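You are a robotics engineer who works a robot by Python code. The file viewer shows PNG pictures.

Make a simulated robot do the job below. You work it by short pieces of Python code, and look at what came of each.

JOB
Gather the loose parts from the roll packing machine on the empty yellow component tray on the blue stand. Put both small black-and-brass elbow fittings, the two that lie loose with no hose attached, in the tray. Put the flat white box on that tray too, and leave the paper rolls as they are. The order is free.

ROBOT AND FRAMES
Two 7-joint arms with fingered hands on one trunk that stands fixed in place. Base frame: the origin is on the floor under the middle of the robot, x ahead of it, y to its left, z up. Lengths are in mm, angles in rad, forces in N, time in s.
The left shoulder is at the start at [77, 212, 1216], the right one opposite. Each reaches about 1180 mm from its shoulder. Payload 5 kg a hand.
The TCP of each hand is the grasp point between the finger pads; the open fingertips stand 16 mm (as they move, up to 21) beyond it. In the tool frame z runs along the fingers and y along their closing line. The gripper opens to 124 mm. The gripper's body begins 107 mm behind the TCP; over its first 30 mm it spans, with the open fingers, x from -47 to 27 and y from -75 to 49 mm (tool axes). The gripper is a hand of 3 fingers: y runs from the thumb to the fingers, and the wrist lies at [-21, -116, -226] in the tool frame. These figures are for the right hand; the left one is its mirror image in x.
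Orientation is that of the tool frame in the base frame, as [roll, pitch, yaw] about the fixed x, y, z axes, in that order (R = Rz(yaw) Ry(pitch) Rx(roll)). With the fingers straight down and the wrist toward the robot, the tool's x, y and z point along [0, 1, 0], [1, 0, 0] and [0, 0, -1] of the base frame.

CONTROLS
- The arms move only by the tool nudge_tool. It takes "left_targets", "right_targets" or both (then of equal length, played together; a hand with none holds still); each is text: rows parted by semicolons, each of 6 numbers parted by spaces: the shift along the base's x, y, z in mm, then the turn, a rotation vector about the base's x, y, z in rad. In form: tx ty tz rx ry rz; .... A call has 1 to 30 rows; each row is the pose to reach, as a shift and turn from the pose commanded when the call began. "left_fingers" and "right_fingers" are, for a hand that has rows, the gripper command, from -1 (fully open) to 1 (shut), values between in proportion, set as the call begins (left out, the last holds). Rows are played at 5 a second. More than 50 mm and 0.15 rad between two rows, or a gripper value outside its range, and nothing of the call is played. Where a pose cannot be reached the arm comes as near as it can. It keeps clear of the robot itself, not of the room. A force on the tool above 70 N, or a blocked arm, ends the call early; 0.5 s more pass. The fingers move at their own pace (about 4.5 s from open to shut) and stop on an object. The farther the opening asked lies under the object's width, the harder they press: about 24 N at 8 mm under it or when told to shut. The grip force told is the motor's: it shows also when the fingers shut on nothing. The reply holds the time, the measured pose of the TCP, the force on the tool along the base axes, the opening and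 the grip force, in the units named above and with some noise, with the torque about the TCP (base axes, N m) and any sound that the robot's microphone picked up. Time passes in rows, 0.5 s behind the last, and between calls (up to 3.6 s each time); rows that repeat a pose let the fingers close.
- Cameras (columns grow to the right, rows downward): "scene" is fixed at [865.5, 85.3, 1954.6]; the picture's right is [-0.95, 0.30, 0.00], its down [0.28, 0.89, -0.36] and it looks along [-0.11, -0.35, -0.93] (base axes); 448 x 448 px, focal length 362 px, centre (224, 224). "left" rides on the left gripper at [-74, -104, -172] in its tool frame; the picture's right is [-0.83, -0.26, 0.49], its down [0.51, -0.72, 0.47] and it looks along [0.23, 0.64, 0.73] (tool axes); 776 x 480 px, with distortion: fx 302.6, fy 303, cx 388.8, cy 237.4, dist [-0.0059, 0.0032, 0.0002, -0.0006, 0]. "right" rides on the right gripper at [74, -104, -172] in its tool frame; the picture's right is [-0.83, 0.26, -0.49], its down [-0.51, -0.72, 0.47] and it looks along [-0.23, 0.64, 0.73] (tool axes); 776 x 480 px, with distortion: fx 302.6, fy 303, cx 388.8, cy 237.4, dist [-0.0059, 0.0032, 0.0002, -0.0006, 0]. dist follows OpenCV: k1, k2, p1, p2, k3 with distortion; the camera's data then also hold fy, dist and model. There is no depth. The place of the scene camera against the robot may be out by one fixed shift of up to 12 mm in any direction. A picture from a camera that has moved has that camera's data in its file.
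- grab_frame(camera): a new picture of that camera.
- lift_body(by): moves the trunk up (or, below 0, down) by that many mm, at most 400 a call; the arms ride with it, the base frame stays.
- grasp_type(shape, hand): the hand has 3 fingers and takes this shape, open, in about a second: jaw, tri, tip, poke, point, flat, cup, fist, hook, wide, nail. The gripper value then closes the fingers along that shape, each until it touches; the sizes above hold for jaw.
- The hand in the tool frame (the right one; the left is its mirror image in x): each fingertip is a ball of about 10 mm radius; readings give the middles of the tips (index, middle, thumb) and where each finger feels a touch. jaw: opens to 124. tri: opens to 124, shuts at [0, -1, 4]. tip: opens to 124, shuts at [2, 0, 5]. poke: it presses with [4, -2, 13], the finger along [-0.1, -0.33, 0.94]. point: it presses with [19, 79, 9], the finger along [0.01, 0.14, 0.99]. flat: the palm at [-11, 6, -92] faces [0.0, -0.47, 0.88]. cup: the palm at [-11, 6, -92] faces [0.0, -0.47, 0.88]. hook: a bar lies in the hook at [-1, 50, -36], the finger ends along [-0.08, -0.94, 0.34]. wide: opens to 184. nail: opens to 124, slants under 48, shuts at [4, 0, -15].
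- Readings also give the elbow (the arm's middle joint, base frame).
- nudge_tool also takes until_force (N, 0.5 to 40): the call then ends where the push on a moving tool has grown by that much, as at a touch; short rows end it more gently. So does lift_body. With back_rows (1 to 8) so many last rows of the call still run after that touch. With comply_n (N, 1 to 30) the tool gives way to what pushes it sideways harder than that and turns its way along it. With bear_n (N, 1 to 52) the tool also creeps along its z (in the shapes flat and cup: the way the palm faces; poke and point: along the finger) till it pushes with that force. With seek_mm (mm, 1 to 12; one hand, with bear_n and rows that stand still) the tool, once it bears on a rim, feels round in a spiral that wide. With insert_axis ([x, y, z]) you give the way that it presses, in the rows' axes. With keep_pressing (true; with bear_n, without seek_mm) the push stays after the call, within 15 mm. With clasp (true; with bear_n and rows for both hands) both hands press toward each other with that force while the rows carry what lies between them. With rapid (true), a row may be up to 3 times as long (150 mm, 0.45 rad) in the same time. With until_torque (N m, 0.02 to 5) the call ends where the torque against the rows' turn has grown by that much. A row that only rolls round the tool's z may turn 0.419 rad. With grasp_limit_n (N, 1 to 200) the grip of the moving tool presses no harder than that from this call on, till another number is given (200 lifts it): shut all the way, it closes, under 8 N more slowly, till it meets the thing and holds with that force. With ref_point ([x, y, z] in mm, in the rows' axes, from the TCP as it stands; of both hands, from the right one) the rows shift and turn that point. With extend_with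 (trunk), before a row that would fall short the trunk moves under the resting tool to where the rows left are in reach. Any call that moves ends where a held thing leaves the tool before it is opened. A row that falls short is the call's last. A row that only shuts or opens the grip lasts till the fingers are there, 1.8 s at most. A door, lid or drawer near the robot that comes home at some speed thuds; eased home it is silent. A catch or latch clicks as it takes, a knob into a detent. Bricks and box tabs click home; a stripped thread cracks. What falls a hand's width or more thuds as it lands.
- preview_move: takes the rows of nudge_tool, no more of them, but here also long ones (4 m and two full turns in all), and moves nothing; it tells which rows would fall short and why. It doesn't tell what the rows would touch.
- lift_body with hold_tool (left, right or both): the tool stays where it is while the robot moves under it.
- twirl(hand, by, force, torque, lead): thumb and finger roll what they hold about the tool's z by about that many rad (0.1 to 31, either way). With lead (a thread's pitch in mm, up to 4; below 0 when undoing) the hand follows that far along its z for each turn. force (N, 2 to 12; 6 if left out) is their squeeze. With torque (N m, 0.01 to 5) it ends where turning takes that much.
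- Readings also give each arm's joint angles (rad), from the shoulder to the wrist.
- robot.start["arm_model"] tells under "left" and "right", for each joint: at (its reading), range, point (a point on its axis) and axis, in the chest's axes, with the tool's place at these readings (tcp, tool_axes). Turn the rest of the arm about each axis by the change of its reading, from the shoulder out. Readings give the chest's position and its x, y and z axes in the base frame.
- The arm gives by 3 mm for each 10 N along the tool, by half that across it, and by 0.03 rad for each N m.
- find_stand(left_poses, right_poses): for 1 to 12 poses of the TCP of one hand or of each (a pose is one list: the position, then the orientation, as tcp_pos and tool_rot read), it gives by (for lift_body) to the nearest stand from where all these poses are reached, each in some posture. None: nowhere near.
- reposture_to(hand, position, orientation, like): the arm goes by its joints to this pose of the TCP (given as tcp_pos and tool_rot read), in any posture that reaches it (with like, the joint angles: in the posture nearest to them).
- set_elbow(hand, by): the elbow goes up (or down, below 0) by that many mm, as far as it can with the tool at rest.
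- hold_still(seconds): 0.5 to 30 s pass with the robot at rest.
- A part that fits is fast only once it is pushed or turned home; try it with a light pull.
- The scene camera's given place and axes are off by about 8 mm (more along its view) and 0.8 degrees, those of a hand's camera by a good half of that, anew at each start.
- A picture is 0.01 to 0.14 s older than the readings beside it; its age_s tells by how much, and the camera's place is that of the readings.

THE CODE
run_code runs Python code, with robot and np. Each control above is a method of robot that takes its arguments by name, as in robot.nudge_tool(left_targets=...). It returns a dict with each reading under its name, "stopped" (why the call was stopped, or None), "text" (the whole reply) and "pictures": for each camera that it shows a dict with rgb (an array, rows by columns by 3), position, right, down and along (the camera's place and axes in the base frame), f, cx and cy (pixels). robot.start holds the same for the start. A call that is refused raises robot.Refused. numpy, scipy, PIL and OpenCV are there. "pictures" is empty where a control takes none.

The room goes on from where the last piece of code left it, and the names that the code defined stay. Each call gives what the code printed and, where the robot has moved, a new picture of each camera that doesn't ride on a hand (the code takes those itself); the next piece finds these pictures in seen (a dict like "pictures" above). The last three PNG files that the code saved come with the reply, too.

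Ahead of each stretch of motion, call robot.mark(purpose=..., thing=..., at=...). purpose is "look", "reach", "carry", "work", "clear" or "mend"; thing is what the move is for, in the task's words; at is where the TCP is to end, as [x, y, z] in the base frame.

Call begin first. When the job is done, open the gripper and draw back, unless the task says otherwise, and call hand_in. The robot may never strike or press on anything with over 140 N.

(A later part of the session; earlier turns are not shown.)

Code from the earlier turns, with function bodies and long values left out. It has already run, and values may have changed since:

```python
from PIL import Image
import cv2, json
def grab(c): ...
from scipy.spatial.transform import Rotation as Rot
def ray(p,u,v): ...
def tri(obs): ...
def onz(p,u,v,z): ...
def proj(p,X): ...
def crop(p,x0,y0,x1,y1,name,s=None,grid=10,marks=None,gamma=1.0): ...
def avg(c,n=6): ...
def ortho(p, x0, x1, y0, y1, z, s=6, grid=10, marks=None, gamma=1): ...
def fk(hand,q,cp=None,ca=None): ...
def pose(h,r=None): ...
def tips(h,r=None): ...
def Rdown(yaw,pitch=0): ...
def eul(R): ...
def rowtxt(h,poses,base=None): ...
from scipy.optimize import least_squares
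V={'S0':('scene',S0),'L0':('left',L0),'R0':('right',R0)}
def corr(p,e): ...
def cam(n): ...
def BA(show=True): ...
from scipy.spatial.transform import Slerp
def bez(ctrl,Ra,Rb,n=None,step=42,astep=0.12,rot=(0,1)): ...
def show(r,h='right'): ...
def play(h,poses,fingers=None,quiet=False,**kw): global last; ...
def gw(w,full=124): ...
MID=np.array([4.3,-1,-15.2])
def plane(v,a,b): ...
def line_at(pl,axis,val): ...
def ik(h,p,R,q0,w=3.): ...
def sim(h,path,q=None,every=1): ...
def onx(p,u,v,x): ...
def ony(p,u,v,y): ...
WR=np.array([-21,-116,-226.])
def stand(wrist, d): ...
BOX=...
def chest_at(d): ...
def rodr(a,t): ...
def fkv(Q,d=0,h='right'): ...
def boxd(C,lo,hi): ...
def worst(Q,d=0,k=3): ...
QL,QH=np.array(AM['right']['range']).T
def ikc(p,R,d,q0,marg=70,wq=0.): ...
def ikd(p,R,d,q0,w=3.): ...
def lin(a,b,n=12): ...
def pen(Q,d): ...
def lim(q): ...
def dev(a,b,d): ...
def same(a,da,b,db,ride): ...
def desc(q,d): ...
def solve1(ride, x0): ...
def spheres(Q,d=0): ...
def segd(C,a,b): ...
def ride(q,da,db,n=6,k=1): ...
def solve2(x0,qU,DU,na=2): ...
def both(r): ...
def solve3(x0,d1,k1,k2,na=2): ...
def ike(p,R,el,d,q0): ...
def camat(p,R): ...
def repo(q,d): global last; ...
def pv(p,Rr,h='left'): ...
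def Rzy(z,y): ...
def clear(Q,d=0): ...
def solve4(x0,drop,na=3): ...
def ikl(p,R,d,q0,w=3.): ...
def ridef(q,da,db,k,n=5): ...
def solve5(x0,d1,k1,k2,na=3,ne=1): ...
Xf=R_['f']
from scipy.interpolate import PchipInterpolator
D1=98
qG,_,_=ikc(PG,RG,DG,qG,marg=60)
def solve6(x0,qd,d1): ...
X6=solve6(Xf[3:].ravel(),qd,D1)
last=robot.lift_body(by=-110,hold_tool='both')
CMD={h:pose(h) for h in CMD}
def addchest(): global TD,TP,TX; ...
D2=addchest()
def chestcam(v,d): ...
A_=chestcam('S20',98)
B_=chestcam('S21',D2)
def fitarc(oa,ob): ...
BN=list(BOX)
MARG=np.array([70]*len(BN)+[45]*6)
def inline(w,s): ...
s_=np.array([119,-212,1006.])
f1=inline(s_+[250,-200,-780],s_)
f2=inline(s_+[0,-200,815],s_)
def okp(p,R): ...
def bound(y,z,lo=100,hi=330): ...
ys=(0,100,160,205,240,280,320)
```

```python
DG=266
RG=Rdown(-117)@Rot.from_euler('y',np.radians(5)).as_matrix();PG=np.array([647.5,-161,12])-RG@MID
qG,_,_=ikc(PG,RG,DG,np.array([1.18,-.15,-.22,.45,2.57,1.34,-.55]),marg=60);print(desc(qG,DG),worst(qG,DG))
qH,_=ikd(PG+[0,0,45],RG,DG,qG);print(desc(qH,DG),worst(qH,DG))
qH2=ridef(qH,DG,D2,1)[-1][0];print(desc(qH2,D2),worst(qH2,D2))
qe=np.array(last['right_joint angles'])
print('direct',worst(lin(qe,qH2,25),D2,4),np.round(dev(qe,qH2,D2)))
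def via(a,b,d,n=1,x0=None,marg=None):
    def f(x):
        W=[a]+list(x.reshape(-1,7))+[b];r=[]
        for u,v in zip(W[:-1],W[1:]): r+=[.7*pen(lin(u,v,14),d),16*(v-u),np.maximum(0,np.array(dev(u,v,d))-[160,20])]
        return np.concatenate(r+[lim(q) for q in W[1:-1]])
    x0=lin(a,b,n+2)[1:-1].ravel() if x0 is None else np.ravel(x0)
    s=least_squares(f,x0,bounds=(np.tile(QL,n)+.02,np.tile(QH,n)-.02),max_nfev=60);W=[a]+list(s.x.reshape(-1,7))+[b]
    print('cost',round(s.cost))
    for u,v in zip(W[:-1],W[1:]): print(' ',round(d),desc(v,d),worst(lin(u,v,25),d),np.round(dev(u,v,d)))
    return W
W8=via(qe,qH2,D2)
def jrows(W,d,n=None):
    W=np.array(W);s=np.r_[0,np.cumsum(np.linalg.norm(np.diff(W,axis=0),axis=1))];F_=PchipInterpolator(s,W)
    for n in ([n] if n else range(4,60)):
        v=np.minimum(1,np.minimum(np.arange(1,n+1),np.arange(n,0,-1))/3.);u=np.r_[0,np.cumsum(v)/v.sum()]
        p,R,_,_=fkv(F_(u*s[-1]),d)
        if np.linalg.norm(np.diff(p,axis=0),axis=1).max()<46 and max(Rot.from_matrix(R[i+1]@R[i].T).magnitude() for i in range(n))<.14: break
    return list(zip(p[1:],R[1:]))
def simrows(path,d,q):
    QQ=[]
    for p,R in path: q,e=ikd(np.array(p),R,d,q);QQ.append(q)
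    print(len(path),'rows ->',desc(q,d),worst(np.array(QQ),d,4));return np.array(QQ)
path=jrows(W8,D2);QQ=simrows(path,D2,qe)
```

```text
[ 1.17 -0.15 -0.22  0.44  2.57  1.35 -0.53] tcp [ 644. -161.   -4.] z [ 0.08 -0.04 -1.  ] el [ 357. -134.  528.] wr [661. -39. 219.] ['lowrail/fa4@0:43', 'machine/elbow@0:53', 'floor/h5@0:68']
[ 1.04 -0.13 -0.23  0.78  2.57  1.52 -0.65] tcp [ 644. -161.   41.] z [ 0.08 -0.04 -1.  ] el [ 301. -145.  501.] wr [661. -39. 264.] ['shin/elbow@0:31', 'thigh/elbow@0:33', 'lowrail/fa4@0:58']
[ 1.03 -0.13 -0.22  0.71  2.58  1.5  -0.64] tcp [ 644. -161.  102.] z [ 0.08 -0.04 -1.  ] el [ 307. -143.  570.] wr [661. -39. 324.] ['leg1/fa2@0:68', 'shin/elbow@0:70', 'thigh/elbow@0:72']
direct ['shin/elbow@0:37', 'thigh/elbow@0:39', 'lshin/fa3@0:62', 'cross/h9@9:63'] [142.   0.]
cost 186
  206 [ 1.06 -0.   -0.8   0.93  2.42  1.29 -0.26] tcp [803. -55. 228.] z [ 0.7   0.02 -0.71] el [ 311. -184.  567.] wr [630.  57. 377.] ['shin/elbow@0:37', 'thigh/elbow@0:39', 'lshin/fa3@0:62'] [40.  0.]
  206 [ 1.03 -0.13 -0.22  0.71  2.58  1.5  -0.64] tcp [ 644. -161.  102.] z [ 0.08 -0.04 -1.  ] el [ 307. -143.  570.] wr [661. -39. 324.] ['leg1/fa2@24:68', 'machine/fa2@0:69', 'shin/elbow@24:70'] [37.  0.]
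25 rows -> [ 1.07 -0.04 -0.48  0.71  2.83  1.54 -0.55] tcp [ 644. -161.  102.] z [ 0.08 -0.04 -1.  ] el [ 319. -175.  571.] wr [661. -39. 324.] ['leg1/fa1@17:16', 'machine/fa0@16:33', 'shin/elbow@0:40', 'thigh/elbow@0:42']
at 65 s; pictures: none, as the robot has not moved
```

```python
p0,R0_=CMD['right'];PH=PG+[0,0,105]
for c in ([700,0,330],[680,-40,330],[650,-60,320],[720,-60,300]):
    path=bez([p0,c,PH],R0_,RG,astep=.13);print(c);QQ=simrows(path,D2,qe)
    o=ridef(QQ[-1],D2,DG,1);print('    ',desc(o[-1][0],DG),worst(o[-1][0],DG));q,_=ikd(PG,RG,DG,o[-1][0]);print('    ',desc(q,DG),worst(q,DG))
```

```text
[700, 0, 330]
16 rows -> [ 1.07 -0.04 -0.48  0.71  2.83  1.54 -0.55] tcp [ 644. -161.  101.] z [ 0.08 -0.04 -1.  ] el [ 319. -175.  571.] wr [660. -39. 324.] ['table/ua2@6:30', 'machine/fa4@6:33', 'shin/elbow@0:39', 'thigh/elbow@0:41']
     [ 1.08 -0.03 -0.48  0.78  2.83  1.57 -0.55] tcp [ 644. -161.   41.] z [ 0.08 -0.04 -1.  ] el [ 315. -181.  502.] wr [660. -39. 264.] ['leg1/fa2@0:43', 'shin/elbow@0:57', 'thigh/elbow@0:59']
     [ 1.19 -0.1  -0.48  0.44  2.82  1.37 -0.48] tcp [ 644. -161.   -3.] z [ 0.08 -0.04 -1.  ] el [ 363. -150.  529.] wr [660. -39. 219.] ['lowrail/fa4@0:44', 'machine/elbow@0:48', 'leg1/elbow@0:55']
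[680, -40, 330]
16 rows -> [ 1.07 -0.04 -0.48  0.71  2.83  1.54 -0.55] tcp [ 644. -161.  101.] z [ 0.08 -0.04 -1.  ] el [ 319. -175.  571.] wr [660. -39. 324.] ['table/ua2@6:25', 'machine/fa4@6:33', 'shin/elbow@0:39', 'thigh/elbow@0:41']
     [ 1.08 -0.03 -0.48  0.78  2.83  1.57 -0.55] tcp [ 644. -161.   41.] z [ 0.08 -0.04 -1.  ] el [ 315. -181.  502.] wr [660. -39. 264.] ['leg1/fa2@0:43', 'shin/elbow@0:57', 'thigh/elbow@0:59']
     [ 1.19 -0.1  -0.48  0.44  2.82  1.37 -0.48] tcp [ 644. -161.   -3.] z [ 0.08 -0.04 -1.  ] el [ 363. -150.  529.] wr [660. -39. 219.] ['lowrail/fa4@0:44', 'machine/elbow@0:48', 'leg1/elbow@0:55']
[650, -60, 320]
16 rows -> [ 1.07 -0.04 -0.48  0.71  2.83  1.54 -0.55] tcp [ 644. -161.  101.] z [ 0.08 -0.04 -1.  ] el [ 319. -175.  571.] wr [660. -39. 324.] ['table/ua2@6:21', 'shin/elbow@0:38', 'machine/fa4@7:39', 'thigh/elbow@0:40']
     [ 1.08 -0.03 -0.48  0.78  2.83  1.57 -0.55] tcp [ 644. -161.   41.] z [ 0.08 -0.04 -1.  ] el [ 315. -181.  502.] wr [660. -39. 264.] ['leg1/fa2@0:43', 'shin/elbow@0:57', 'thigh/elbow@0:59']
     [ 1.19 -0.1  -0.48  0.44  2.82  1.37 -0.48] tcp [ 644. -161.   -3.] z [ 0.08 -0.04 -1.  ] el [ 363. -150.  529.] wr [660. -39. 219.] ['lowrail/fa4@0:44', 'machine/elbow@0:48', 'leg1/elbow@0:55']
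[720, -60, 300]
16 rows -> [ 1.07 -0.04 -0.48  0.71  2.83  1.54 -0.55] tcp [ 644. -161.  101.] z [ 0.08 -0.04 -1.  ] el [ 319. -175.  571.] wr [660. -39. 324.] ['table/ua2@6:31', 'machine/fa4@6:36', 'shin/elbow@0:39', 'thigh/elbow@0:41']
     [ 1.08 -0.03 -0.48  0.78  2.83  1.57 -0.55] tcp [ 644. -161.   41.] z [ 0.08 -0.04 -1.  ] el [ 315. -181.  502.] wr [660. -39. 264.] ['leg1/fa2@0:43', 'shin/elbow@0:57', 'thigh/elbow@0:59']
     [ 1.19 -0.1  -0.48  0.44  2.82  1.37 -0.48] tcp [ 644. -161.   -3.] z [ 0.08 -0.04 -1.  ] el [ 363. -150.  529.] wr [660. -39. 219.] ['lowrail/fa4@0:44', 'machine/elbow@0:48', 'leg1/elbow@0:55']
at 65 s; pictures: none, as the robot has not moved
```

```python
path=jrows([qe,qH2],D2);QQ=simrows(path,D2,qe)
room=clear(QQ,D2)[:,:,:len(BN)].min();t=robot.preview_move(right_targets=rowtxt('right',path,CMD['right']))['text'];print(room,t)
if room>40 and t.startswith('every row'):
    play('right',path,fingers=gw(44))
    print(worst(np.array(last['right_joint angles']),D2))
    V['R22']=('right',avg('right',6));V['S22']=('scene',avg('scene',2))
    crop(cam('R22'),0,0,776,480,'a.png',s=2,grid=50,gamma=.7,marks=proj(cam('R22'),[[634,-143.5,7],[643.2,-168.8,7]]))
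```

```text
19 rows -> [ 1.07 -0.04 -0.48  0.71  2.83  1.54 -0.55] tcp [ 644. -161.  102.] z [ 0.08 -0.04 -1.  ] el [ 319. -175.  571.] wr [661. -39. 324.] ['shin/elbow@0:40', 'thigh/elbow@0:42', 'machine/fa0@12:45', 'leg1/fa2@18:46']
45.68649159562274 every row is in reach
right fingertips at the last pose, as now bent (base frame): [[646.0, -170.0, 116.0], [630.0, -149.0, 163.0], [650.0, -152.0, 118.0]]
t 69.7 stopped None
   right_tcp_pos: [645.2, -160.9, 99.3]
   right_tool_rot: [-3.137, -0.084, -0.472]
   right_ft_force: [0.2, 0.5, -0.2]
   right_ft_torque: [0.01, -0.02, -0.01]
   right_gripper_width: 43.3
   right_finger_force: 0.1
   right_shape: nail
   right_fingertips: [[3.4, 31.5, -14.0], [-12.6, -4.9, -57.0], [3.1, -34.1, -15.7]]
   right_joint angles: [1.075, -0.026, -0.527, 0.716, 2.88, 1.546, -0.534]
   right_elbow: [325.5, -180.7, 571.1]
   right joints allow a turn about the tool's z of: [2.967, -5.411]
   chest position: [103.2, 0.5, 1017.1]
['leg1/fa2@0:41', 'machine/fa0@0:64', 'table/ua1@0:76']
at 70 s; pictures: scene, a.png
```

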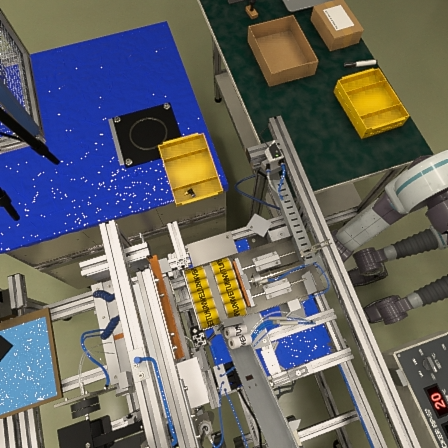

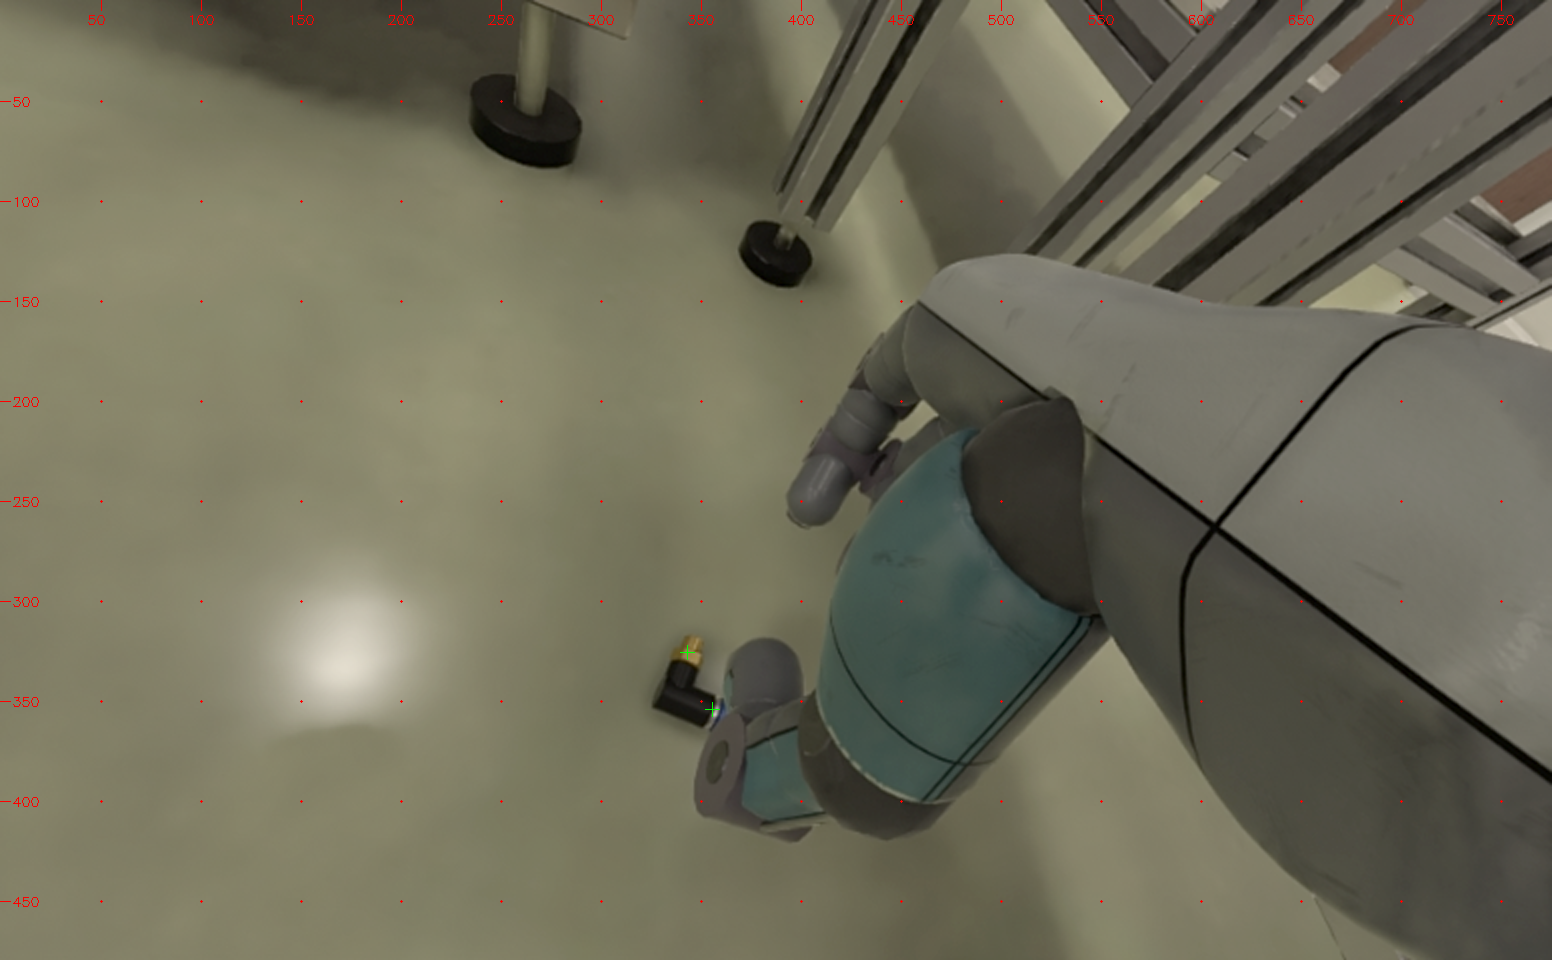

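```python
last=robot.lift_body(by=-57,hold_tool='left');both(last)
CMD={h:pose(h) for h in CMD};CMD['right']=(CMD['right'][0],RG)
DG=addchest();print(worst(np.array(last['right_joint angles']),DG))
V['R23']=('right',avg('right',6));V['S23']=('scene',avg('scene',3))
print(tips('right'))
Image.fromarray(np.hstack([ortho(cam(v),600,700,-210,-110,7,s=8,gamma=.6,marks=tips('right')[[0,2]]) for v in ('R22','R23')])).save('b.png')
crop(cam('S23'),260,100,448,448,'a.png',s=3,grid=20,gamma=.8)
```

```text
t 71.3 stopped None
   left_tcp_pos [298.9, 860.9, 1083.1]
   left_tool_rot [3.137, -0.002, 2.706]
   left_joint angles [1.531, 2.56, -0.827, 1.676, -1.255, 1.136, -2.541]
   left_elbow [-113.6, 498.4, 1232.6]
   right_tcp_pos [643.8, -161.1, 43.2]
   right_tool_rot [-3.142, -0.082, -0.472]
   right_ft_force [0.7, 1.0, -0.2]
   right_gripper_width 43.3
   right_joint angles [1.03, -0.325, 0.269, 0.826, 2.101, 1.386, -0.82]
   right_elbow [294.0, -67.8, 512.8]
   trunk travel left (down, up) [-138.0, 425.0]
   chest position [122.4, -0.2, 953.0]
   chest axes [[0.7265, 0.0002, -0.6872], [-0.0001, 1.0, 0.0002], [0.6872, -0.0001, 0.7265]]
[[-150.3, 8.8, -8.0], [-80.0, 21.0, 33.0], [0.0, 29.0, 59.3], [98.0, 34.7, 77.0], [205.8, 40.2, 103.6], [271.5, 43.4, 122.4], [430.0, 51.2, 167.8]]
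['shin/elbow@0:23', 'thigh/elbow@0:25', 'lowrail/fa4@0:61']
[[ 631.47633806 -190.16955758   57.44423317]
 [ 630.69567686 -148.88284359   98.97443683]
 [ 659.91702829 -131.7076986    59.22136129]]
at 71 s; pictures: scene, b.png, a.png
```

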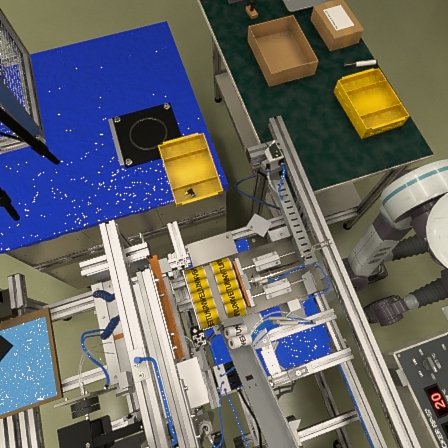

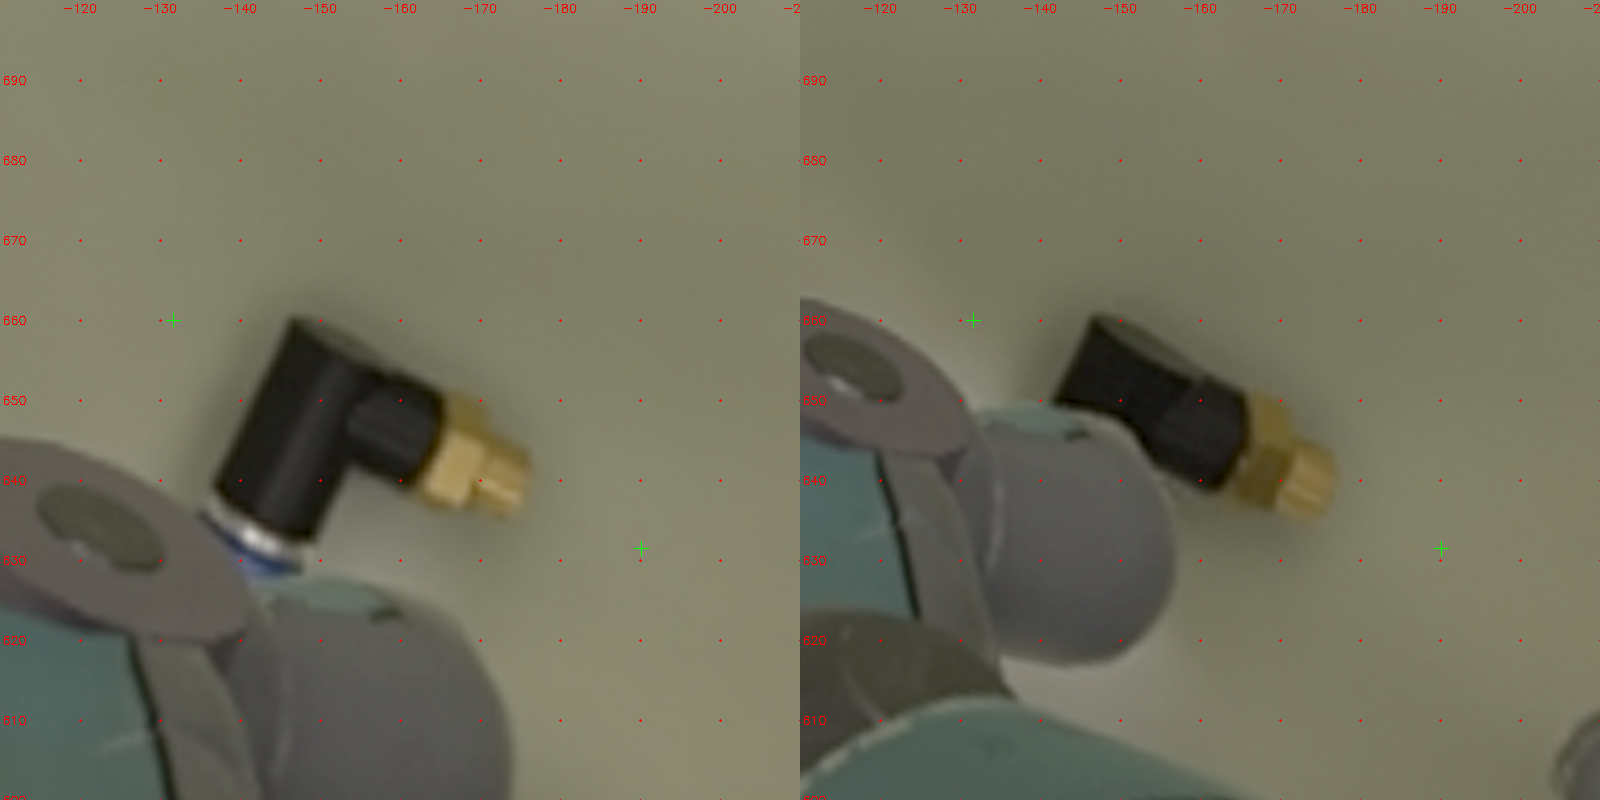

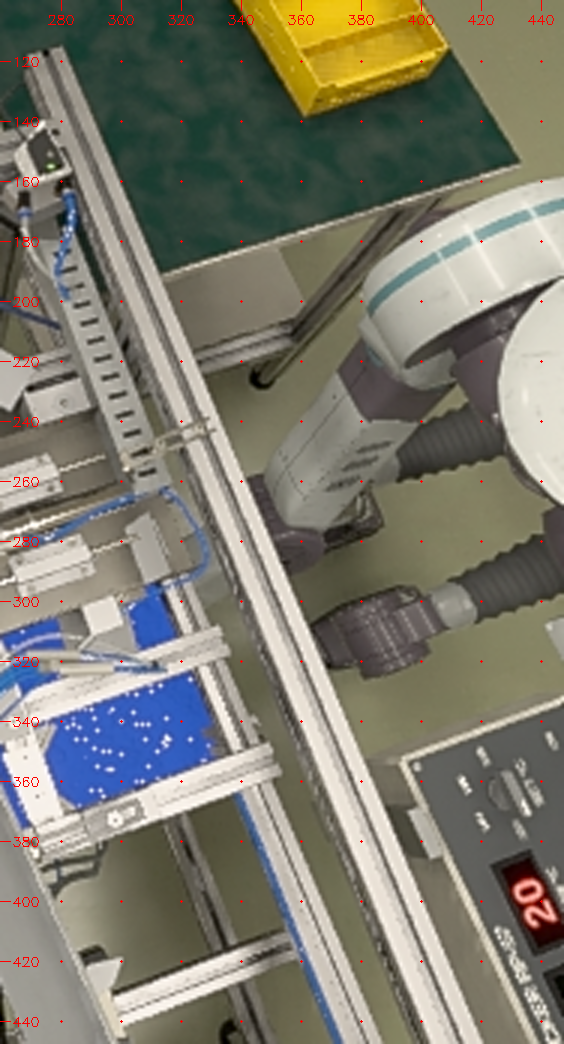

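```python
RG2=Rdown(-116.5)@Rot.from_euler('yx',np.radians([2,-1.3])).as_matrix()
M2=np.array([3.6,-1.3,-15])
g=np.array([646.2,-160.6,11.5])-RG2@M2
p=CMD['right'][0]
Rh=Slerp([0,1],Rot.from_matrix([RG,RG2]))(0.5).as_matrix()
pre=[(np.r_[(p[:2]+g[:2])/2,30],Rh),(g+[0,0,18],RG2),(g+[0,0,9],RG2)]
fin=[(g+[0,0,z],RG2) for z in (6,4,2.5,1,-.5,-2,-3.5,-5)]
QQ=simrows(pre+fin,DG,np.array(last['right_joint angles']))
t=robot.preview_move(right_targets=rowtxt('right',pre+fin,CMD['right']))['text'];print(t)
assert t.startswith('every row') and clear(QQ,DG)[:,:,:len(BN)].min()>25
play('right',pre,quiet=True)
play('right',fin,until_force=2.5)
print(tips('right'),worst(np.array(last['right_joint angles']),DG))
V['R24']=('right',avg('right',6))
crop(cam('R24'),330,200,470,380,'a.png',gamma=.6,marks=proj(cam('R24'),tips('right')))
Image.fromarray(ortho(cam('R24'),600,700,-210,-110,7,s=8,gamma=.6,marks=tips('right')[[0,2]])).save('b.png')
```

```text
11 rows -> [ 1.22 -0.24  0.29  0.37  2.11  1.29 -0.64] tcp [ 643. -161.   -9.] z [ 0.02 -0.04 -1.  ] el [ 374. -107.  536.] wr [670. -39. 213.] ['machine/elbow@10:35', 'shin/elbow@0:37', 'thigh/elbow@0:39', 'lowrail/fa4@8:48']
every row is in reach
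right fingertips at the last pose, as now bent (base frame): [[631.0, -190.0, 6.0], [633.0, -148.0, 48.0], [660.0, -131.0, 7.0]]
t 74.4 stopped stopped in row 8 (right hand): the force on the tool changed by as much as was asked; the commanded pose now lies on the row's line, as far along as the tool got
   right_tcp_pos: [644.2, -160.3, -4.0]
   right_tool_rot: [3.116, -0.032, -0.462]
   right_ft_force: [-0.1, -0.4, 0.2]
   right_ft_torque: [0.03, 0.01, -0.01]
   right_gripper_width: 43.4
   right_finger_force: 0.1
   right_shape: nail
   right_fingertips: [[3.4, 31.5, -14.0], [-12.6, -4.9, -57.0], [3.4, -33.2, -15.8]]
   right_touch: [-, -, [1.1, -29.8, -5.4]]
   right_joint angles: [1.206, -0.178, -0.075, 0.387, 2.452, 1.353, -0.595]
   right_elbow: [371.6, -122.2, 531.3]
   right joints allow a turn about the tool's z of: [0.0, -0.349]
   chest position: [122.5, -0.1, 952.9]
   stopped in row 8 (right hand): the force on the tool changed by as much as was asked; the commanded pose now lies on the row's line, as far along as the tool got
[[ 632.94157481 -189.47134561   10.90269966]
 [ 634.13192311 -148.18515894   52.42370471]
 [ 661.78787944 -131.52999538   11.04637268]] ['machine/elbow@0:38', 'lowrail/fa4@0:48', 'floor/h5@0:64']
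at 74 s; pictures: scene, a.png, b.png
```

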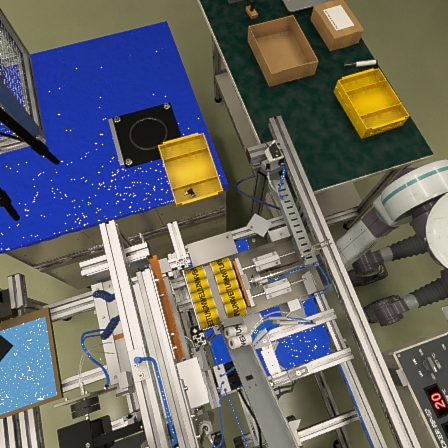

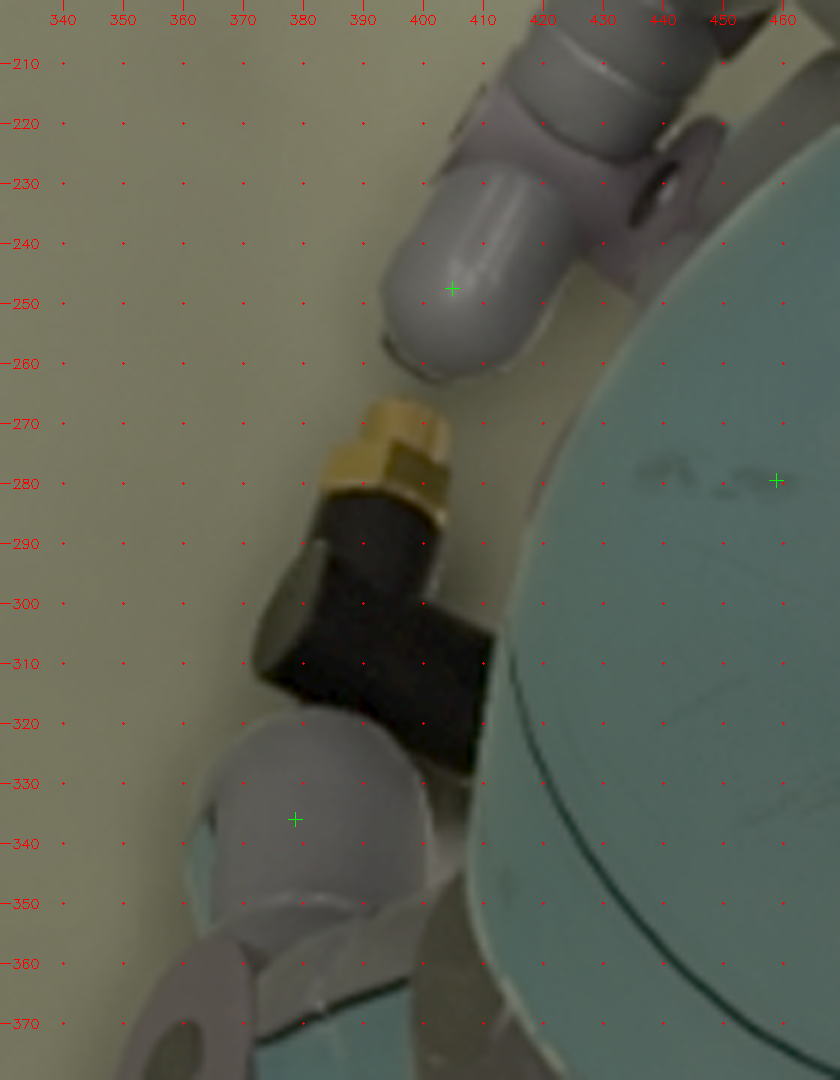

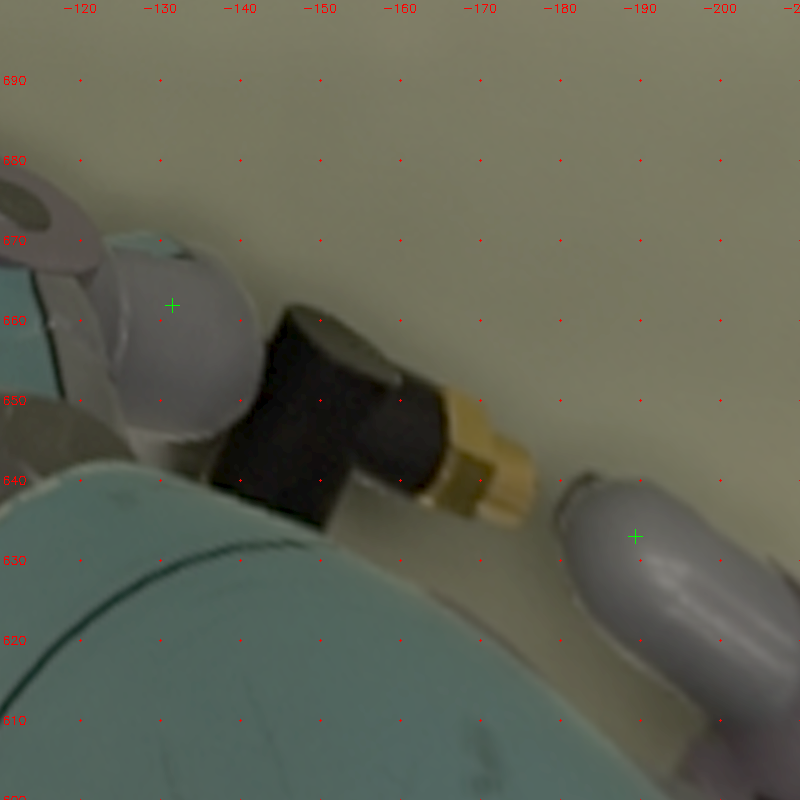

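```python
p=CMD['right'][0]
play('right',[(p+[-0.8,0.3,0],RG2)]*6,fingers=1,grasp_limit_n=6,bear_n=2.5)
V['R25']=('right',avg('right',6))
def strip(vs,name='a.png',box=(240,350,355,430),s=6):
    ims=[cv2.resize((255*(V[v][1]['rgb'][box[0]:box[1],box[2]:box[3]]/255.)**.55).astype(np.uint8),None,fx=s,fy=s,interpolation=cv2.INTER_CUBIC) for v in vs]
    for im in ims:
        im[::10*s,::3]=(255,0,0);im[::3,::10*s]=(255,0,0)
    Image.fromarray(np.hstack(ims)).save(name)
if 25<last['right_gripper_width']<36:
    p=CMD['right'][0]
    play('right',[(p+[0,0,z],RG2) for z in (6,14,22,30)])
    V['R26']=('right',avg('right',6));strip(['R24','R25','R26'])
else: strip(['R24','R25'])
```

```text
t 77.0 stopped None
   right_tcp_pos: [642.1, -159.7, -5.7]
   right_tool_rot: [3.116, -0.036, -0.461]
   right_ft_force: [-0.6, 0.4, 2.2]
   right_mean force: [-0.71, 0.14, 2.68]
   right_ft_torque: [-0.03, 0.01, 0.01]
   right_gripper_width: 28.5
   right_finger_force: 6.2
   right_shape: nail
   right_fingertips: [[5.3, 25.1, -14.0], [-11.6, -2.6, -71.4], [3.3, -27.0, -16.6]]
   right_touch: [[6.2, 17.5, -11.9], -, [3.1, -18.4, -13.8]]
   right_joint angles: [1.206, -0.18, -0.073, 0.384, 2.449, 1.351, -0.593]
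   right_elbow: [372.8, -124.8, 531.4]
   right joints allow a turn about the tool's z of: [0.0, -0.349]
   chest position: [122.3, 0.0, 952.9]
t 78.1 stopped None
   right_tcp_pos: [642.2, -159.2, 24.4]
   right_tool_rot: [3.115, -0.032, -0.459]
   right_ft_force: [-0.1, -0.1, 0.3]
   right_ft_torque: [0.0, -0.01, 0.01]
   right_gripper_width: 28.1
   right_finger_force: 6.6
   right_shape: nail
   right_fingertips: [[5.3, 25.1, -14.0], [-11.6, -2.6, -71.4], [4.1, -25.7, -16.1]]
   right_touch: [[4.4, 16.6, -13.9], -, [2.9, -18.0, -14.3]]
   right_joint angles: [1.094, -0.134, -0.22, 0.668, 2.583, 1.51, -0.66]
   right_elbow: [325.4, -140.1, 503.3]
   right joints allow a turn about the tool's z of: [0.698, -1.92]
   chest position: [122.6, -0.1, 952.6]
at 78 s; pictures: scene, a.png
```

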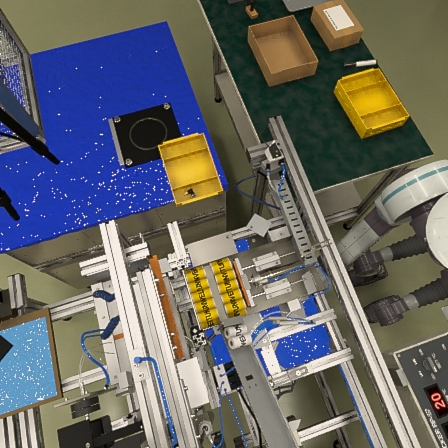

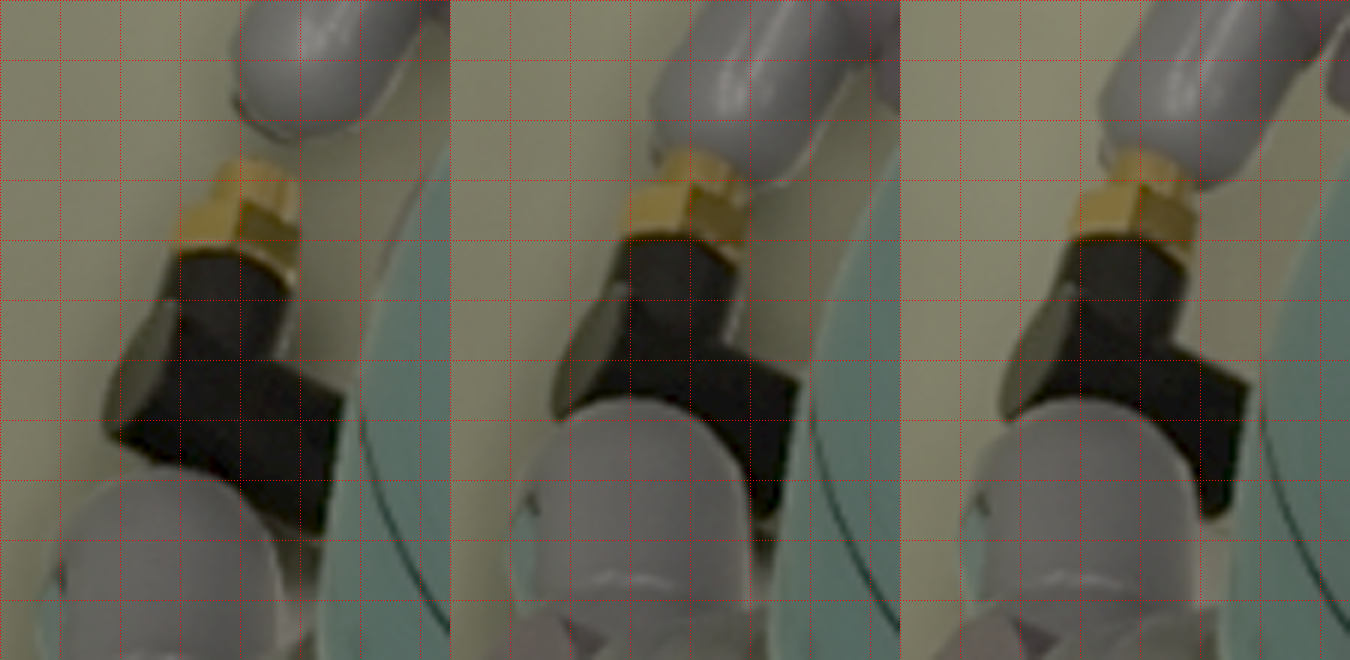

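```python
robot.mark(purpose='carry',thing='fallen elbow fitting',at=[805,-647,825])
last=robot.lift_body(by=60,hold_tool='left');both(last)
assert last['stopped'] is None
CMD={h:pose(h) for h in CMD}
d=1224.5-last['chest position'][2];q=np.array(last['right_joint angles']);print(d,desc(q,d))
V['R27']=('right',avg('right',6))
qt=ridef(X6[0],D1,d,0)[-1][0]
path=jrows([q,qt],d);path=jrows([q,qt],d,n=len(path)+3);QQ=simrows(path,d,q)
room=clear(QQ,d)[:,:,:len(BN)].min();t=robot.preview_move(right_targets=rowtxt('right',path,CMD['right']))['text'];print(room,t)
vs=['R26','R27']
if room>35 and t.startswith('every row') and last['right_gripper_width']>27:
    play('right',path)
    V['R28']=('right',avg('right',6));vs.append('R28')
strip(vs)
```

```text
t 79.7 stopped None
   left_tcp_pos [300.5, 860.2, 1081.3]
   left_tool_rot [3.137, -0.002, 2.705]
   left_joint angles [1.494, 2.522, -0.906, 1.773, -1.353, 1.051, -2.436]
   left_elbow [-135.1, 511.8, 1285.1]
   right_tcp_pos [644.1, -161.4, 83.8]
   right_tool_rot [3.117, -0.033, -0.46]
   right_ft_force [0.1, -0.1, -2.3]
   right_gripper_width 28.0
   right_touch [[4.4, 16.6, -14.0], None, [3.5, -18.0, -14.8]]
   right_joint angles [1.157, -0.305, 0.487, 0.485, 1.923, 1.3, -0.733]
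   right_elbow [351.3, -86.8, 608.2]
   trunk travel left (down, up) [-198.0, 365.0]
   chest position [102.5, 0.1, 1019.5]
   chest axes [[0.7648, 0.0, -0.6443], [0.0, 1.0, 0.0], [0.6443, 0.0, 0.7648]]
205.0 [ 1.16 -0.3   0.49  0.48  1.92  1.3  -0.73] tcp [ 642. -162.   82.] z [ 0.02 -0.04 -1.  ] el [350. -85. 606.] wr [671. -40. 303.]
30 rows -> [ 0.55 -0.33 -0.61  1.24  1.78  0.55 -0.25] tcp [617. 314. 320.] z [ 0.63  0.71 -0.32] el [ 80. -40. 561.] wr [396. 237. 419.] ['thigh/elbow@29:-54', 'lshin/fa2@29:-47', 'lthigh/fa2@29:-45', 'shin/elbow@26:3']
15.4897901472076 every row is in reach
right fingertips at the last pose, as now bent (base frame): [[624.0, 288.0, 321.0], [564.0, 268.0, 335.0], [592.0, 322.0, 339.0]]
at 80 s; pictures: scene, a.png
```

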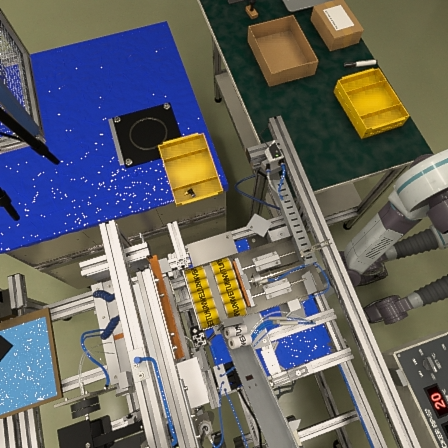

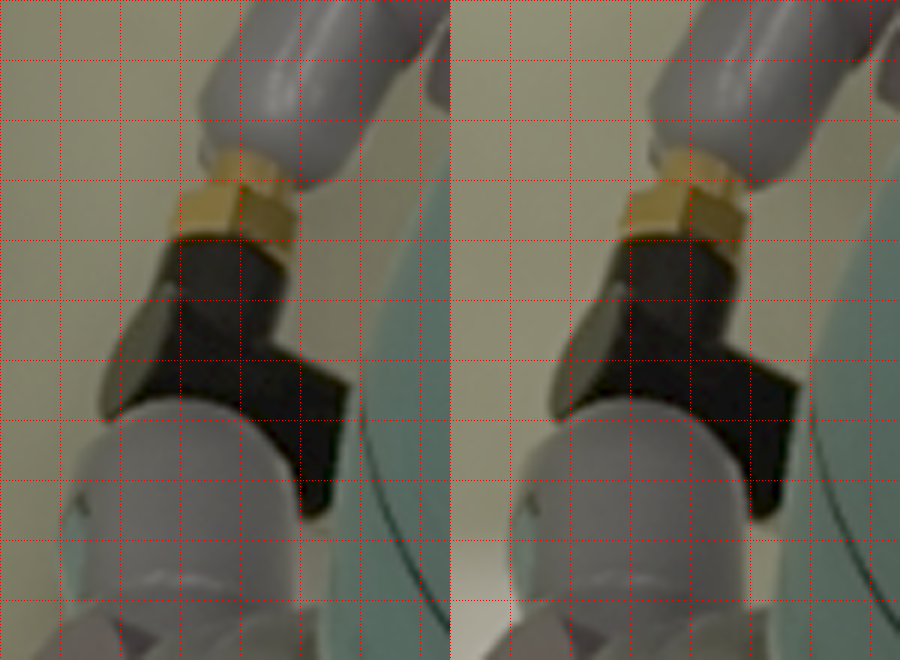

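```python
import inspect
q=np.array(last['right_joint angles']);d=205
print(desc(q,d));print(desc(qt,d))
print(worst(lin(q,qt,25),d,4),dev(q,qt,d))
qm=np.array([1.06,0,-0.8,0.93,2.42,1.29,-0.26])
print(desc(qm,d),worst(lin(q,qm,25),d,4),worst(lin(qm,qt,25),d,4))
W=via(q,qt,d)
for a in lin(q,qt,9): print(desc(a,d),worst(a,d,3))
```

```text
[ 1.16 -0.3   0.49  0.48  1.92  1.3  -0.73] tcp [ 642. -162.   82.] z [ 0.02 -0.04 -1.  ] el [350. -85. 606.] wr [671. -40. 303.]
[ 1.07 -0.01 -1.46  1.24  2.39  1.12  0.18] tcp [617. 314. 320.] z [ 0.63  0.71 -0.32] el [ 294. -170.  562.] wr [396. 236. 419.]
['farrail/h5@17:14', 'machine/fa0@6:22', 'shin/elbow@24:64', 'thigh/elbow@24:66'] (np.float64(290.7886467996291), np.float64(0.0))
[ 1.06  0.   -0.8   0.93  2.42  1.29 -0.26] tcp [802. -62. 226.] z [ 0.7   0.01 -0.71] el [ 310. -187.  568.] wr [630.  52. 375.] ['machine/fa0@3:29', 'leg1/fa0@18:70', 'table/ua1@24:71', 'lowrail/h3@0:78'] ['shin/elbow@24:64', 'machine/fa2@7:66', 'thigh/elbow@24:66', 'table/ua1@0:71']
cost 1469
  205 [ 0.96 -0.12 -0.25  0.72  2.16  1.21 -0.28] tcp [ 704. -198.  113.] z [ 0.53 -0.19 -0.83] el [ 273. -148.  557.] wr [608. -41. 287.] ['machine/fa0@0:30', 'shin/elbow@24:39', 'thigh/elbow@24:41'] [27.  0.]
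  205 [ 1.07 -0.01 -1.46  1.24  2.39  1.12  0.18] tcp [617. 314. 320.] z [ 0.63  0.71 -0.32] el [ 294. -170.  562.] wr [396. 236. 419.] ['shin/elbow@0:39', 'thigh/elbow@0:41', 'lowrail/wrist@0:68'] [139.   0.]
[ 1.16 -0.3   0.49  0.48  1.92  1.3  -0.73] tcp [ 642. -162.   82.] z [ 0.02 -0.04 -1.  ] el [350. -85. 606.] wr [671. -40. 303.] ['machine/fa0@0:30', 'lowrail/h3@0:78', 'torso/ua0@0:84']
[ 1.15 -0.27  0.24  0.58  1.98  1.28 -0.62] tcp [ 729. -186.  135.] z [ 0.24 -0.14 -0.96] el [350. -94. 603.] wr [703. -40. 341.] ['machine/fa0@0:25', 'torso/ua0@0:88', 'leg1/fa2@0:102']
[ 1.13 -0.23 -0.    0.67  2.04  1.26 -0.5 ] tcp [ 804. -173.  195.] z [ 0.46 -0.18 -0.87] el [ 347. -102.  599.] wr [722. -18. 379.] ['machine/fa0@0:22', 'torso/ua0@0:91', 'leg1/elbow@0:99']
[ 1.12 -0.2  -0.24  0.77  2.1   1.23 -0.39] tcp [ 858. -124.  254.] z [ 0.65 -0.13 -0.75] el [ 342. -111.  594.] wr [724.  23. 413.] ['machine/fa0@0:24', 'torso/ua0@0:95', 'leg1/elbow@0:96']
[ 1.11 -0.16 -0.49  0.86  2.16  1.21 -0.28] tcp [883. -47. 304.] z [ 0.78 -0.02 -0.62] el [ 336. -120.  589.] wr [704.  75. 437.] ['machine/fa2@0:30', 'leg1/elbow@0:95', 'farrail/wrist@0:96']
[ 1.1  -0.12 -0.73  0.96  2.22  1.19 -0.16] tcp [873.  49. 337.] z [ 0.85  0.15 -0.5 ] el [ 327. -130.  583.] wr [659. 131. 449.] ['machine/fa2@0:28', 'farrail/h4@0:54', 'shin/elbow@0:91']
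[ 1.09 -0.09 -0.98  1.05  2.28  1.17 -0.05] tcp [824. 150. 350.] z [ 0.84  0.34 -0.41] el [ 317. -141.  576.] wr [592. 182. 448.] ['farrail/h9@0:16', 'machine/fa2@0:34', 'shin/elbow@0:82']
[ 1.08 -0.05 -1.22  1.15  2.34  1.14  0.07] tcp [738. 243. 343.] z [ 0.77  0.54 -0.35] el [ 306. -155.  569.] wr [502. 220. 437.] ['machine/fa3@0:50', 'shin/elbow@0:72', 'thigh/elbow@0:74']
[ 1.07 -0.01 -1.46  1.24  2.39  1.12  0.18] tcp [617. 314. 320.] z [ 0.63  0.71 -0.32] el [ 294. -170.  562.] wr [396. 236. 419.] ['shin/elbow@0:64', 'thigh/elbow@0:66', 'table/ua1@0:74']
at 80 s; pictures: none, as the robot has not moved
```

```python
for qq in [qm,W[1],(qm+W[1])/2]:
    print(desc(qq,d));print('  ',worst(lin(q,qq,25),d,4),np.round(dev(q,qq,d)));print('  ',worst(lin(qq,qt,25),d,4),np.round(dev(qq,qt,d)))
rr=ridef(qt,205,98,0)
for a,dd in rr: print(round(dd),desc(a,dd),worst(a,dd))
qg=np.array([1.1,0.02,-2.05,1.05,1.75,0.52,-0.15])
print(desc(qg,98),worst(lin(rr[-1][0],qg,25),98,4),dev(rr[-1][0],qg,98))
r2=ridef(qg,98,-150,1)
for a,dd in r2: print(round(dd),desc(a,dd),worst(a,dd))
qA=np.array([0.32,1.39,-0.22,2.3,2.08,-1.09,-0.97])
seq=[r2[-1][0],Xf[1],Xf[0],qA]
for u,v in zip(seq[:-1],seq[1:]): print(desc(v,-150),worst(lin(u,v,25),-150,4),np.round(dev(u,v,-150)))
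print('skip',worst(lin(seq[0],seq[2],25),-150,4),np.round(dev(seq[0],seq[2],-150)))
```

```text
[ 1.06  0.   -0.8   0.93  2.42  1.29 -0.26] tcp [802. -62. 226.] z [ 0.7   0.01 -0.71] el [ 310. -187.  568.] wr [630.  52. 375.]
   ['machine/fa0@3:29', 'leg1/fa0@18:70', 'table/ua1@24:71', 'lowrail/h3@0:78'] [114.   0.]
   ['shin/elbow@24:64', 'machine/fa2@7:66', 'thigh/elbow@24:66', 'table/ua1@0:71'] [49.  0.]
[ 0.96 -0.12 -0.25  0.72  2.16  1.21 -0.28] tcp [ 704. -198.  113.] z [ 0.53 -0.19 -0.83] el [ 273. -148.  557.] wr [608. -41. 287.]
   ['machine/fa0@0:30', 'shin/elbow@24:39', 'thigh/elbow@24:41', 'lowrail/wrist@24:68'] [27.  0.]
   ['shin/elbow@0:39', 'thigh/elbow@0:41', 'lowrail/wrist@0:68', 'machine/fa3@17:69'] [139.   0.]
[ 1.01 -0.06 -0.53  0.82  2.29  1.25 -0.27] tcp [ 775. -137.  179.] z [ 0.64 -0.1  -0.76] el [ 293. -167.  562.] wr [636.   3. 339.]
   ['machine/fa0@0:30', 'shin/elbow@24:62', 'thigh/elbow@24:64', 'leg1/fa2@19:70'] [69.  0.]
   ['shin/elbow@0:62', 'thigh/elbow@0:64', 'machine/fa3@15:68', 'leg1/fa2@0:73'] [88.  0.]
184 [ 1.05 -0.03 -1.47  1.17  2.38  1.09  0.23] tcp [617. 314. 320.] z [ 0.63  0.71 -0.32] el [ 290. -160.  585.] wr [396. 236. 419.] ['shin/elbow@0:73', 'thigh/elbow@0:75', 'lshin/fa3@0:78']
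162 [ 1.04 -0.06 -1.49  1.08  2.36  1.05  0.29] tcp [617. 314. 320.] z [ 0.63  0.71 -0.32] el [ 286. -148.  609.] wr [396. 236. 419.] ['lshin/fa3@0:80', 'lthigh/fa3@0:82', 'shin/elbow@0:84']
141 [ 1.03 -0.09 -1.5   0.99  2.34  1.01  0.35] tcp [617. 314. 320.] z [ 0.63  0.71 -0.32] el [ 282. -134.  633.] wr [396. 236. 419.] ['machine/fa3@0:79', 'lshin/fa3@0:83', 'lthigh/fa3@0:85']
119 [ 1.01 -0.13 -1.51  0.88  2.31  0.97  0.42] tcp [617. 314. 320.] z [ 0.63  0.71 -0.32] el [ 278. -117.  659.] wr [396. 236. 419.] ['machine/fa3@0:73', 'lshin/fa3@0:86', 'lthigh/fa3@0:88']
98 [ 1.   -0.17 -1.53  0.75  2.28  0.93  0.5 ] tcp [617. 314. 320.] z [ 0.63  0.71 -0.32] el [273. -95. 686.] wr [396. 236. 419.] ['machine/fa3@0:68', 'lshin/fa3@0:89', 'lthigh/fa3@0:91']
[ 1.1   0.02 -2.05  1.05  1.75  0.52 -0.15] tcp [321. 350. 260.] z [-0.17  0.66 -0.73] el [ 306. -190.  686.] wr [280. 129. 379.] ['lshin/fa4@24:38', 'lthigh/fa4@24:40', 'shin/fa3@24:57', 'thigh/fa3@24:59'] (np.float64(56.61699344104273), np.float64(0.0))
48 [ 1.06  0.01 -2.06  1.04  1.75  0.52 -0.12] tcp [321. 350. 310.] z [-0.17  0.66 -0.73] el [ 303. -187.  739.] wr [280. 129. 429.] ['lshin/wrist@0:40', 'lthigh/wrist@0:42', 'table/ua4@0:66']
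-1 [ 1.03  0.   -2.08  1.02  1.74  0.52 -0.09] tcp [321. 350. 360.] z [-0.17  0.66 -0.73] el [ 300. -183.  792.] wr [280. 129. 478.] ['lshin/wrist@0:44', 'lthigh/wrist@0:46', 'table/ua4@0:74']
-51 [ 0.96 -0.01 -2.1   0.99  1.73  0.52 -0.04] tcp [321. 350. 409.] z [-0.17  0.66 -0.73] el [ 293. -176.  849.] wr [280. 129. 528.] ['lshin/wrist@0:66', 'lthigh/wrist@0:68', 'table/elbow@0:90']
-100 [ 0.88 -0.03 -2.13  0.95  1.71  0.52  0.04] tcp [321. 350. 459.] z [-0.17  0.66 -0.73] el [ 283. -167.  907.] wr [280. 129. 578.] ['machine/h3@0:89', 'lshin/wrist@0:95', 'lthigh/wrist@0:97']
-150 [ 0.76 -0.06 -2.18  0.89  1.68  0.53  0.15] tcp [321. 350. 509.] z [-0.17  0.66 -0.73] el [ 266. -153.  969.] wr [280. 129. 627.] ['gusset/h1@0:67', 'machine/h3@0:74', 'torso/ua0@0:97']
[ 0.91  0.24 -2.12  1.33  1.58 -0.23 -0.27] tcp [215. 142. 504.] z [-0.47  0.03 -0.88] el [ 321. -297. 1015.] wr [313.  17. 702.] ['gusset/h1@0:67', 'toprail/elbow@24:69', 'machine/fa3@24:69', 'lshin/h9@24:79'] [23. 18.]
[ 0.78  0.88 -1.43  2.23  1.74 -0.85 -0.63] tcp [177.  15. 896.] z [-0.56  0.21 -0.8 ] el [ 210. -558. 1105.] wr [ 328. -137. 1033.] ['table/fa2@11:65', 'bin/elbow@13:67', 'ctrl/h3@15:68', 'toprail/elbow@0:69'] [30.  0.]
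[ 0.32  1.39 -0.22  2.3   2.08 -1.09 -0.97] tcp [ 384. -244. 1118.] z [-0.    0.21 -0.98] el [  62. -682. 1285.] wr [ 407. -405. 1314.] ['toprail/wrist@4:67', 'machine/wrist@3:89', 'duct2/wrist@6:91', 'leg1/wrist@5:101'] [43.  0.]
skip ['gusset/h3@11:12', 'ctrl/h6@18:32', 'bin/elbow@16:45', 'table/fa1@13:58'] [54.  0.]
at 80 s; pictures: none, as the robot has not moved
```

```python
robot.mark(purpose='carry',thing='fallen elbow fitting',at=[805,-647,825])
qv=(qm+W[1])/2
repo(qv,205)
V['R28']=('right',avg('right',4))
if last['stopped'] is None and last['right_gripper_width']>24:
    qn=np.array(last['right_joint angles']);print(worst(lin(qn,qt,25),205,4))
    repo(qt,205)
V['R29']=('right',avg('right',4))
strip(['R27','R28','R29'])
Image.fromarray(V['R29'][1]['rgb']).save('b.png')
```

```text
t 83.0 stopped None
   right_tcp_pos: [775.4, -137.1, 178.8]
   right_tool_rot: [-3.112, -0.705, -0.204]
   right_ft_force: [0.3, -0.5, -0.1]
   right_ft_torque: [0.0, 0.03, 0.0]
   right_gripper_width: 28.1
   right_finger_force: 6.4
   right_shape: nail
   right_fingertips: [[5.3, 25.1, -14.0], [-13.3, -2.9, -71.5], [4.1, -25.7, -16.1]]
   right_touch: [[4.7, 17.1, -13.6], -, [3.1, -17.9, -13.7]]
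   right_joint angles: [1.082, 0.033, -0.81, 0.819, 2.541, 1.332, -0.173]
   right_elbow: [322.1, -204.3, 572.4]
   chest position: [102.2, 0.0, 1019.6]
['leg1/fa1@0:47', 'cross/h9@13:56', 'table/ua2@0:63', 'shin/elbow@24:64']
t 85.0 stopped None
   right_tcp_pos: [616.4, 313.5, 320.2]
   right_tool_rot: [-2.264, -1.049, -0.102]
   right_ft_force: [-0.7, -0.7, -0.5]
   right_ft_torque: [0.01, 0.01, 0.02]
   right_gripper_width: 28.5
   right_finger_force: 6.2
   right_shape: nail
   right_fingertips: [[5.2, 23.6, -14.9], [-13.0, -1.6, -71.3], [4.1, -25.7, -16.1]]
   right_touch: [[5.3, 16.8, -14.7], -, [2.6, -17.8, -13.4]]
   right_joint angles: [1.03, -0.019, -1.408, 1.241, 2.353, 1.093, 0.154]
   right_elbow: [278.6, -168.9, 559.3]
   chest position: [102.1, 0.1, 1019.7]
at 85 s; pictures: scene, a.png, b.png
```

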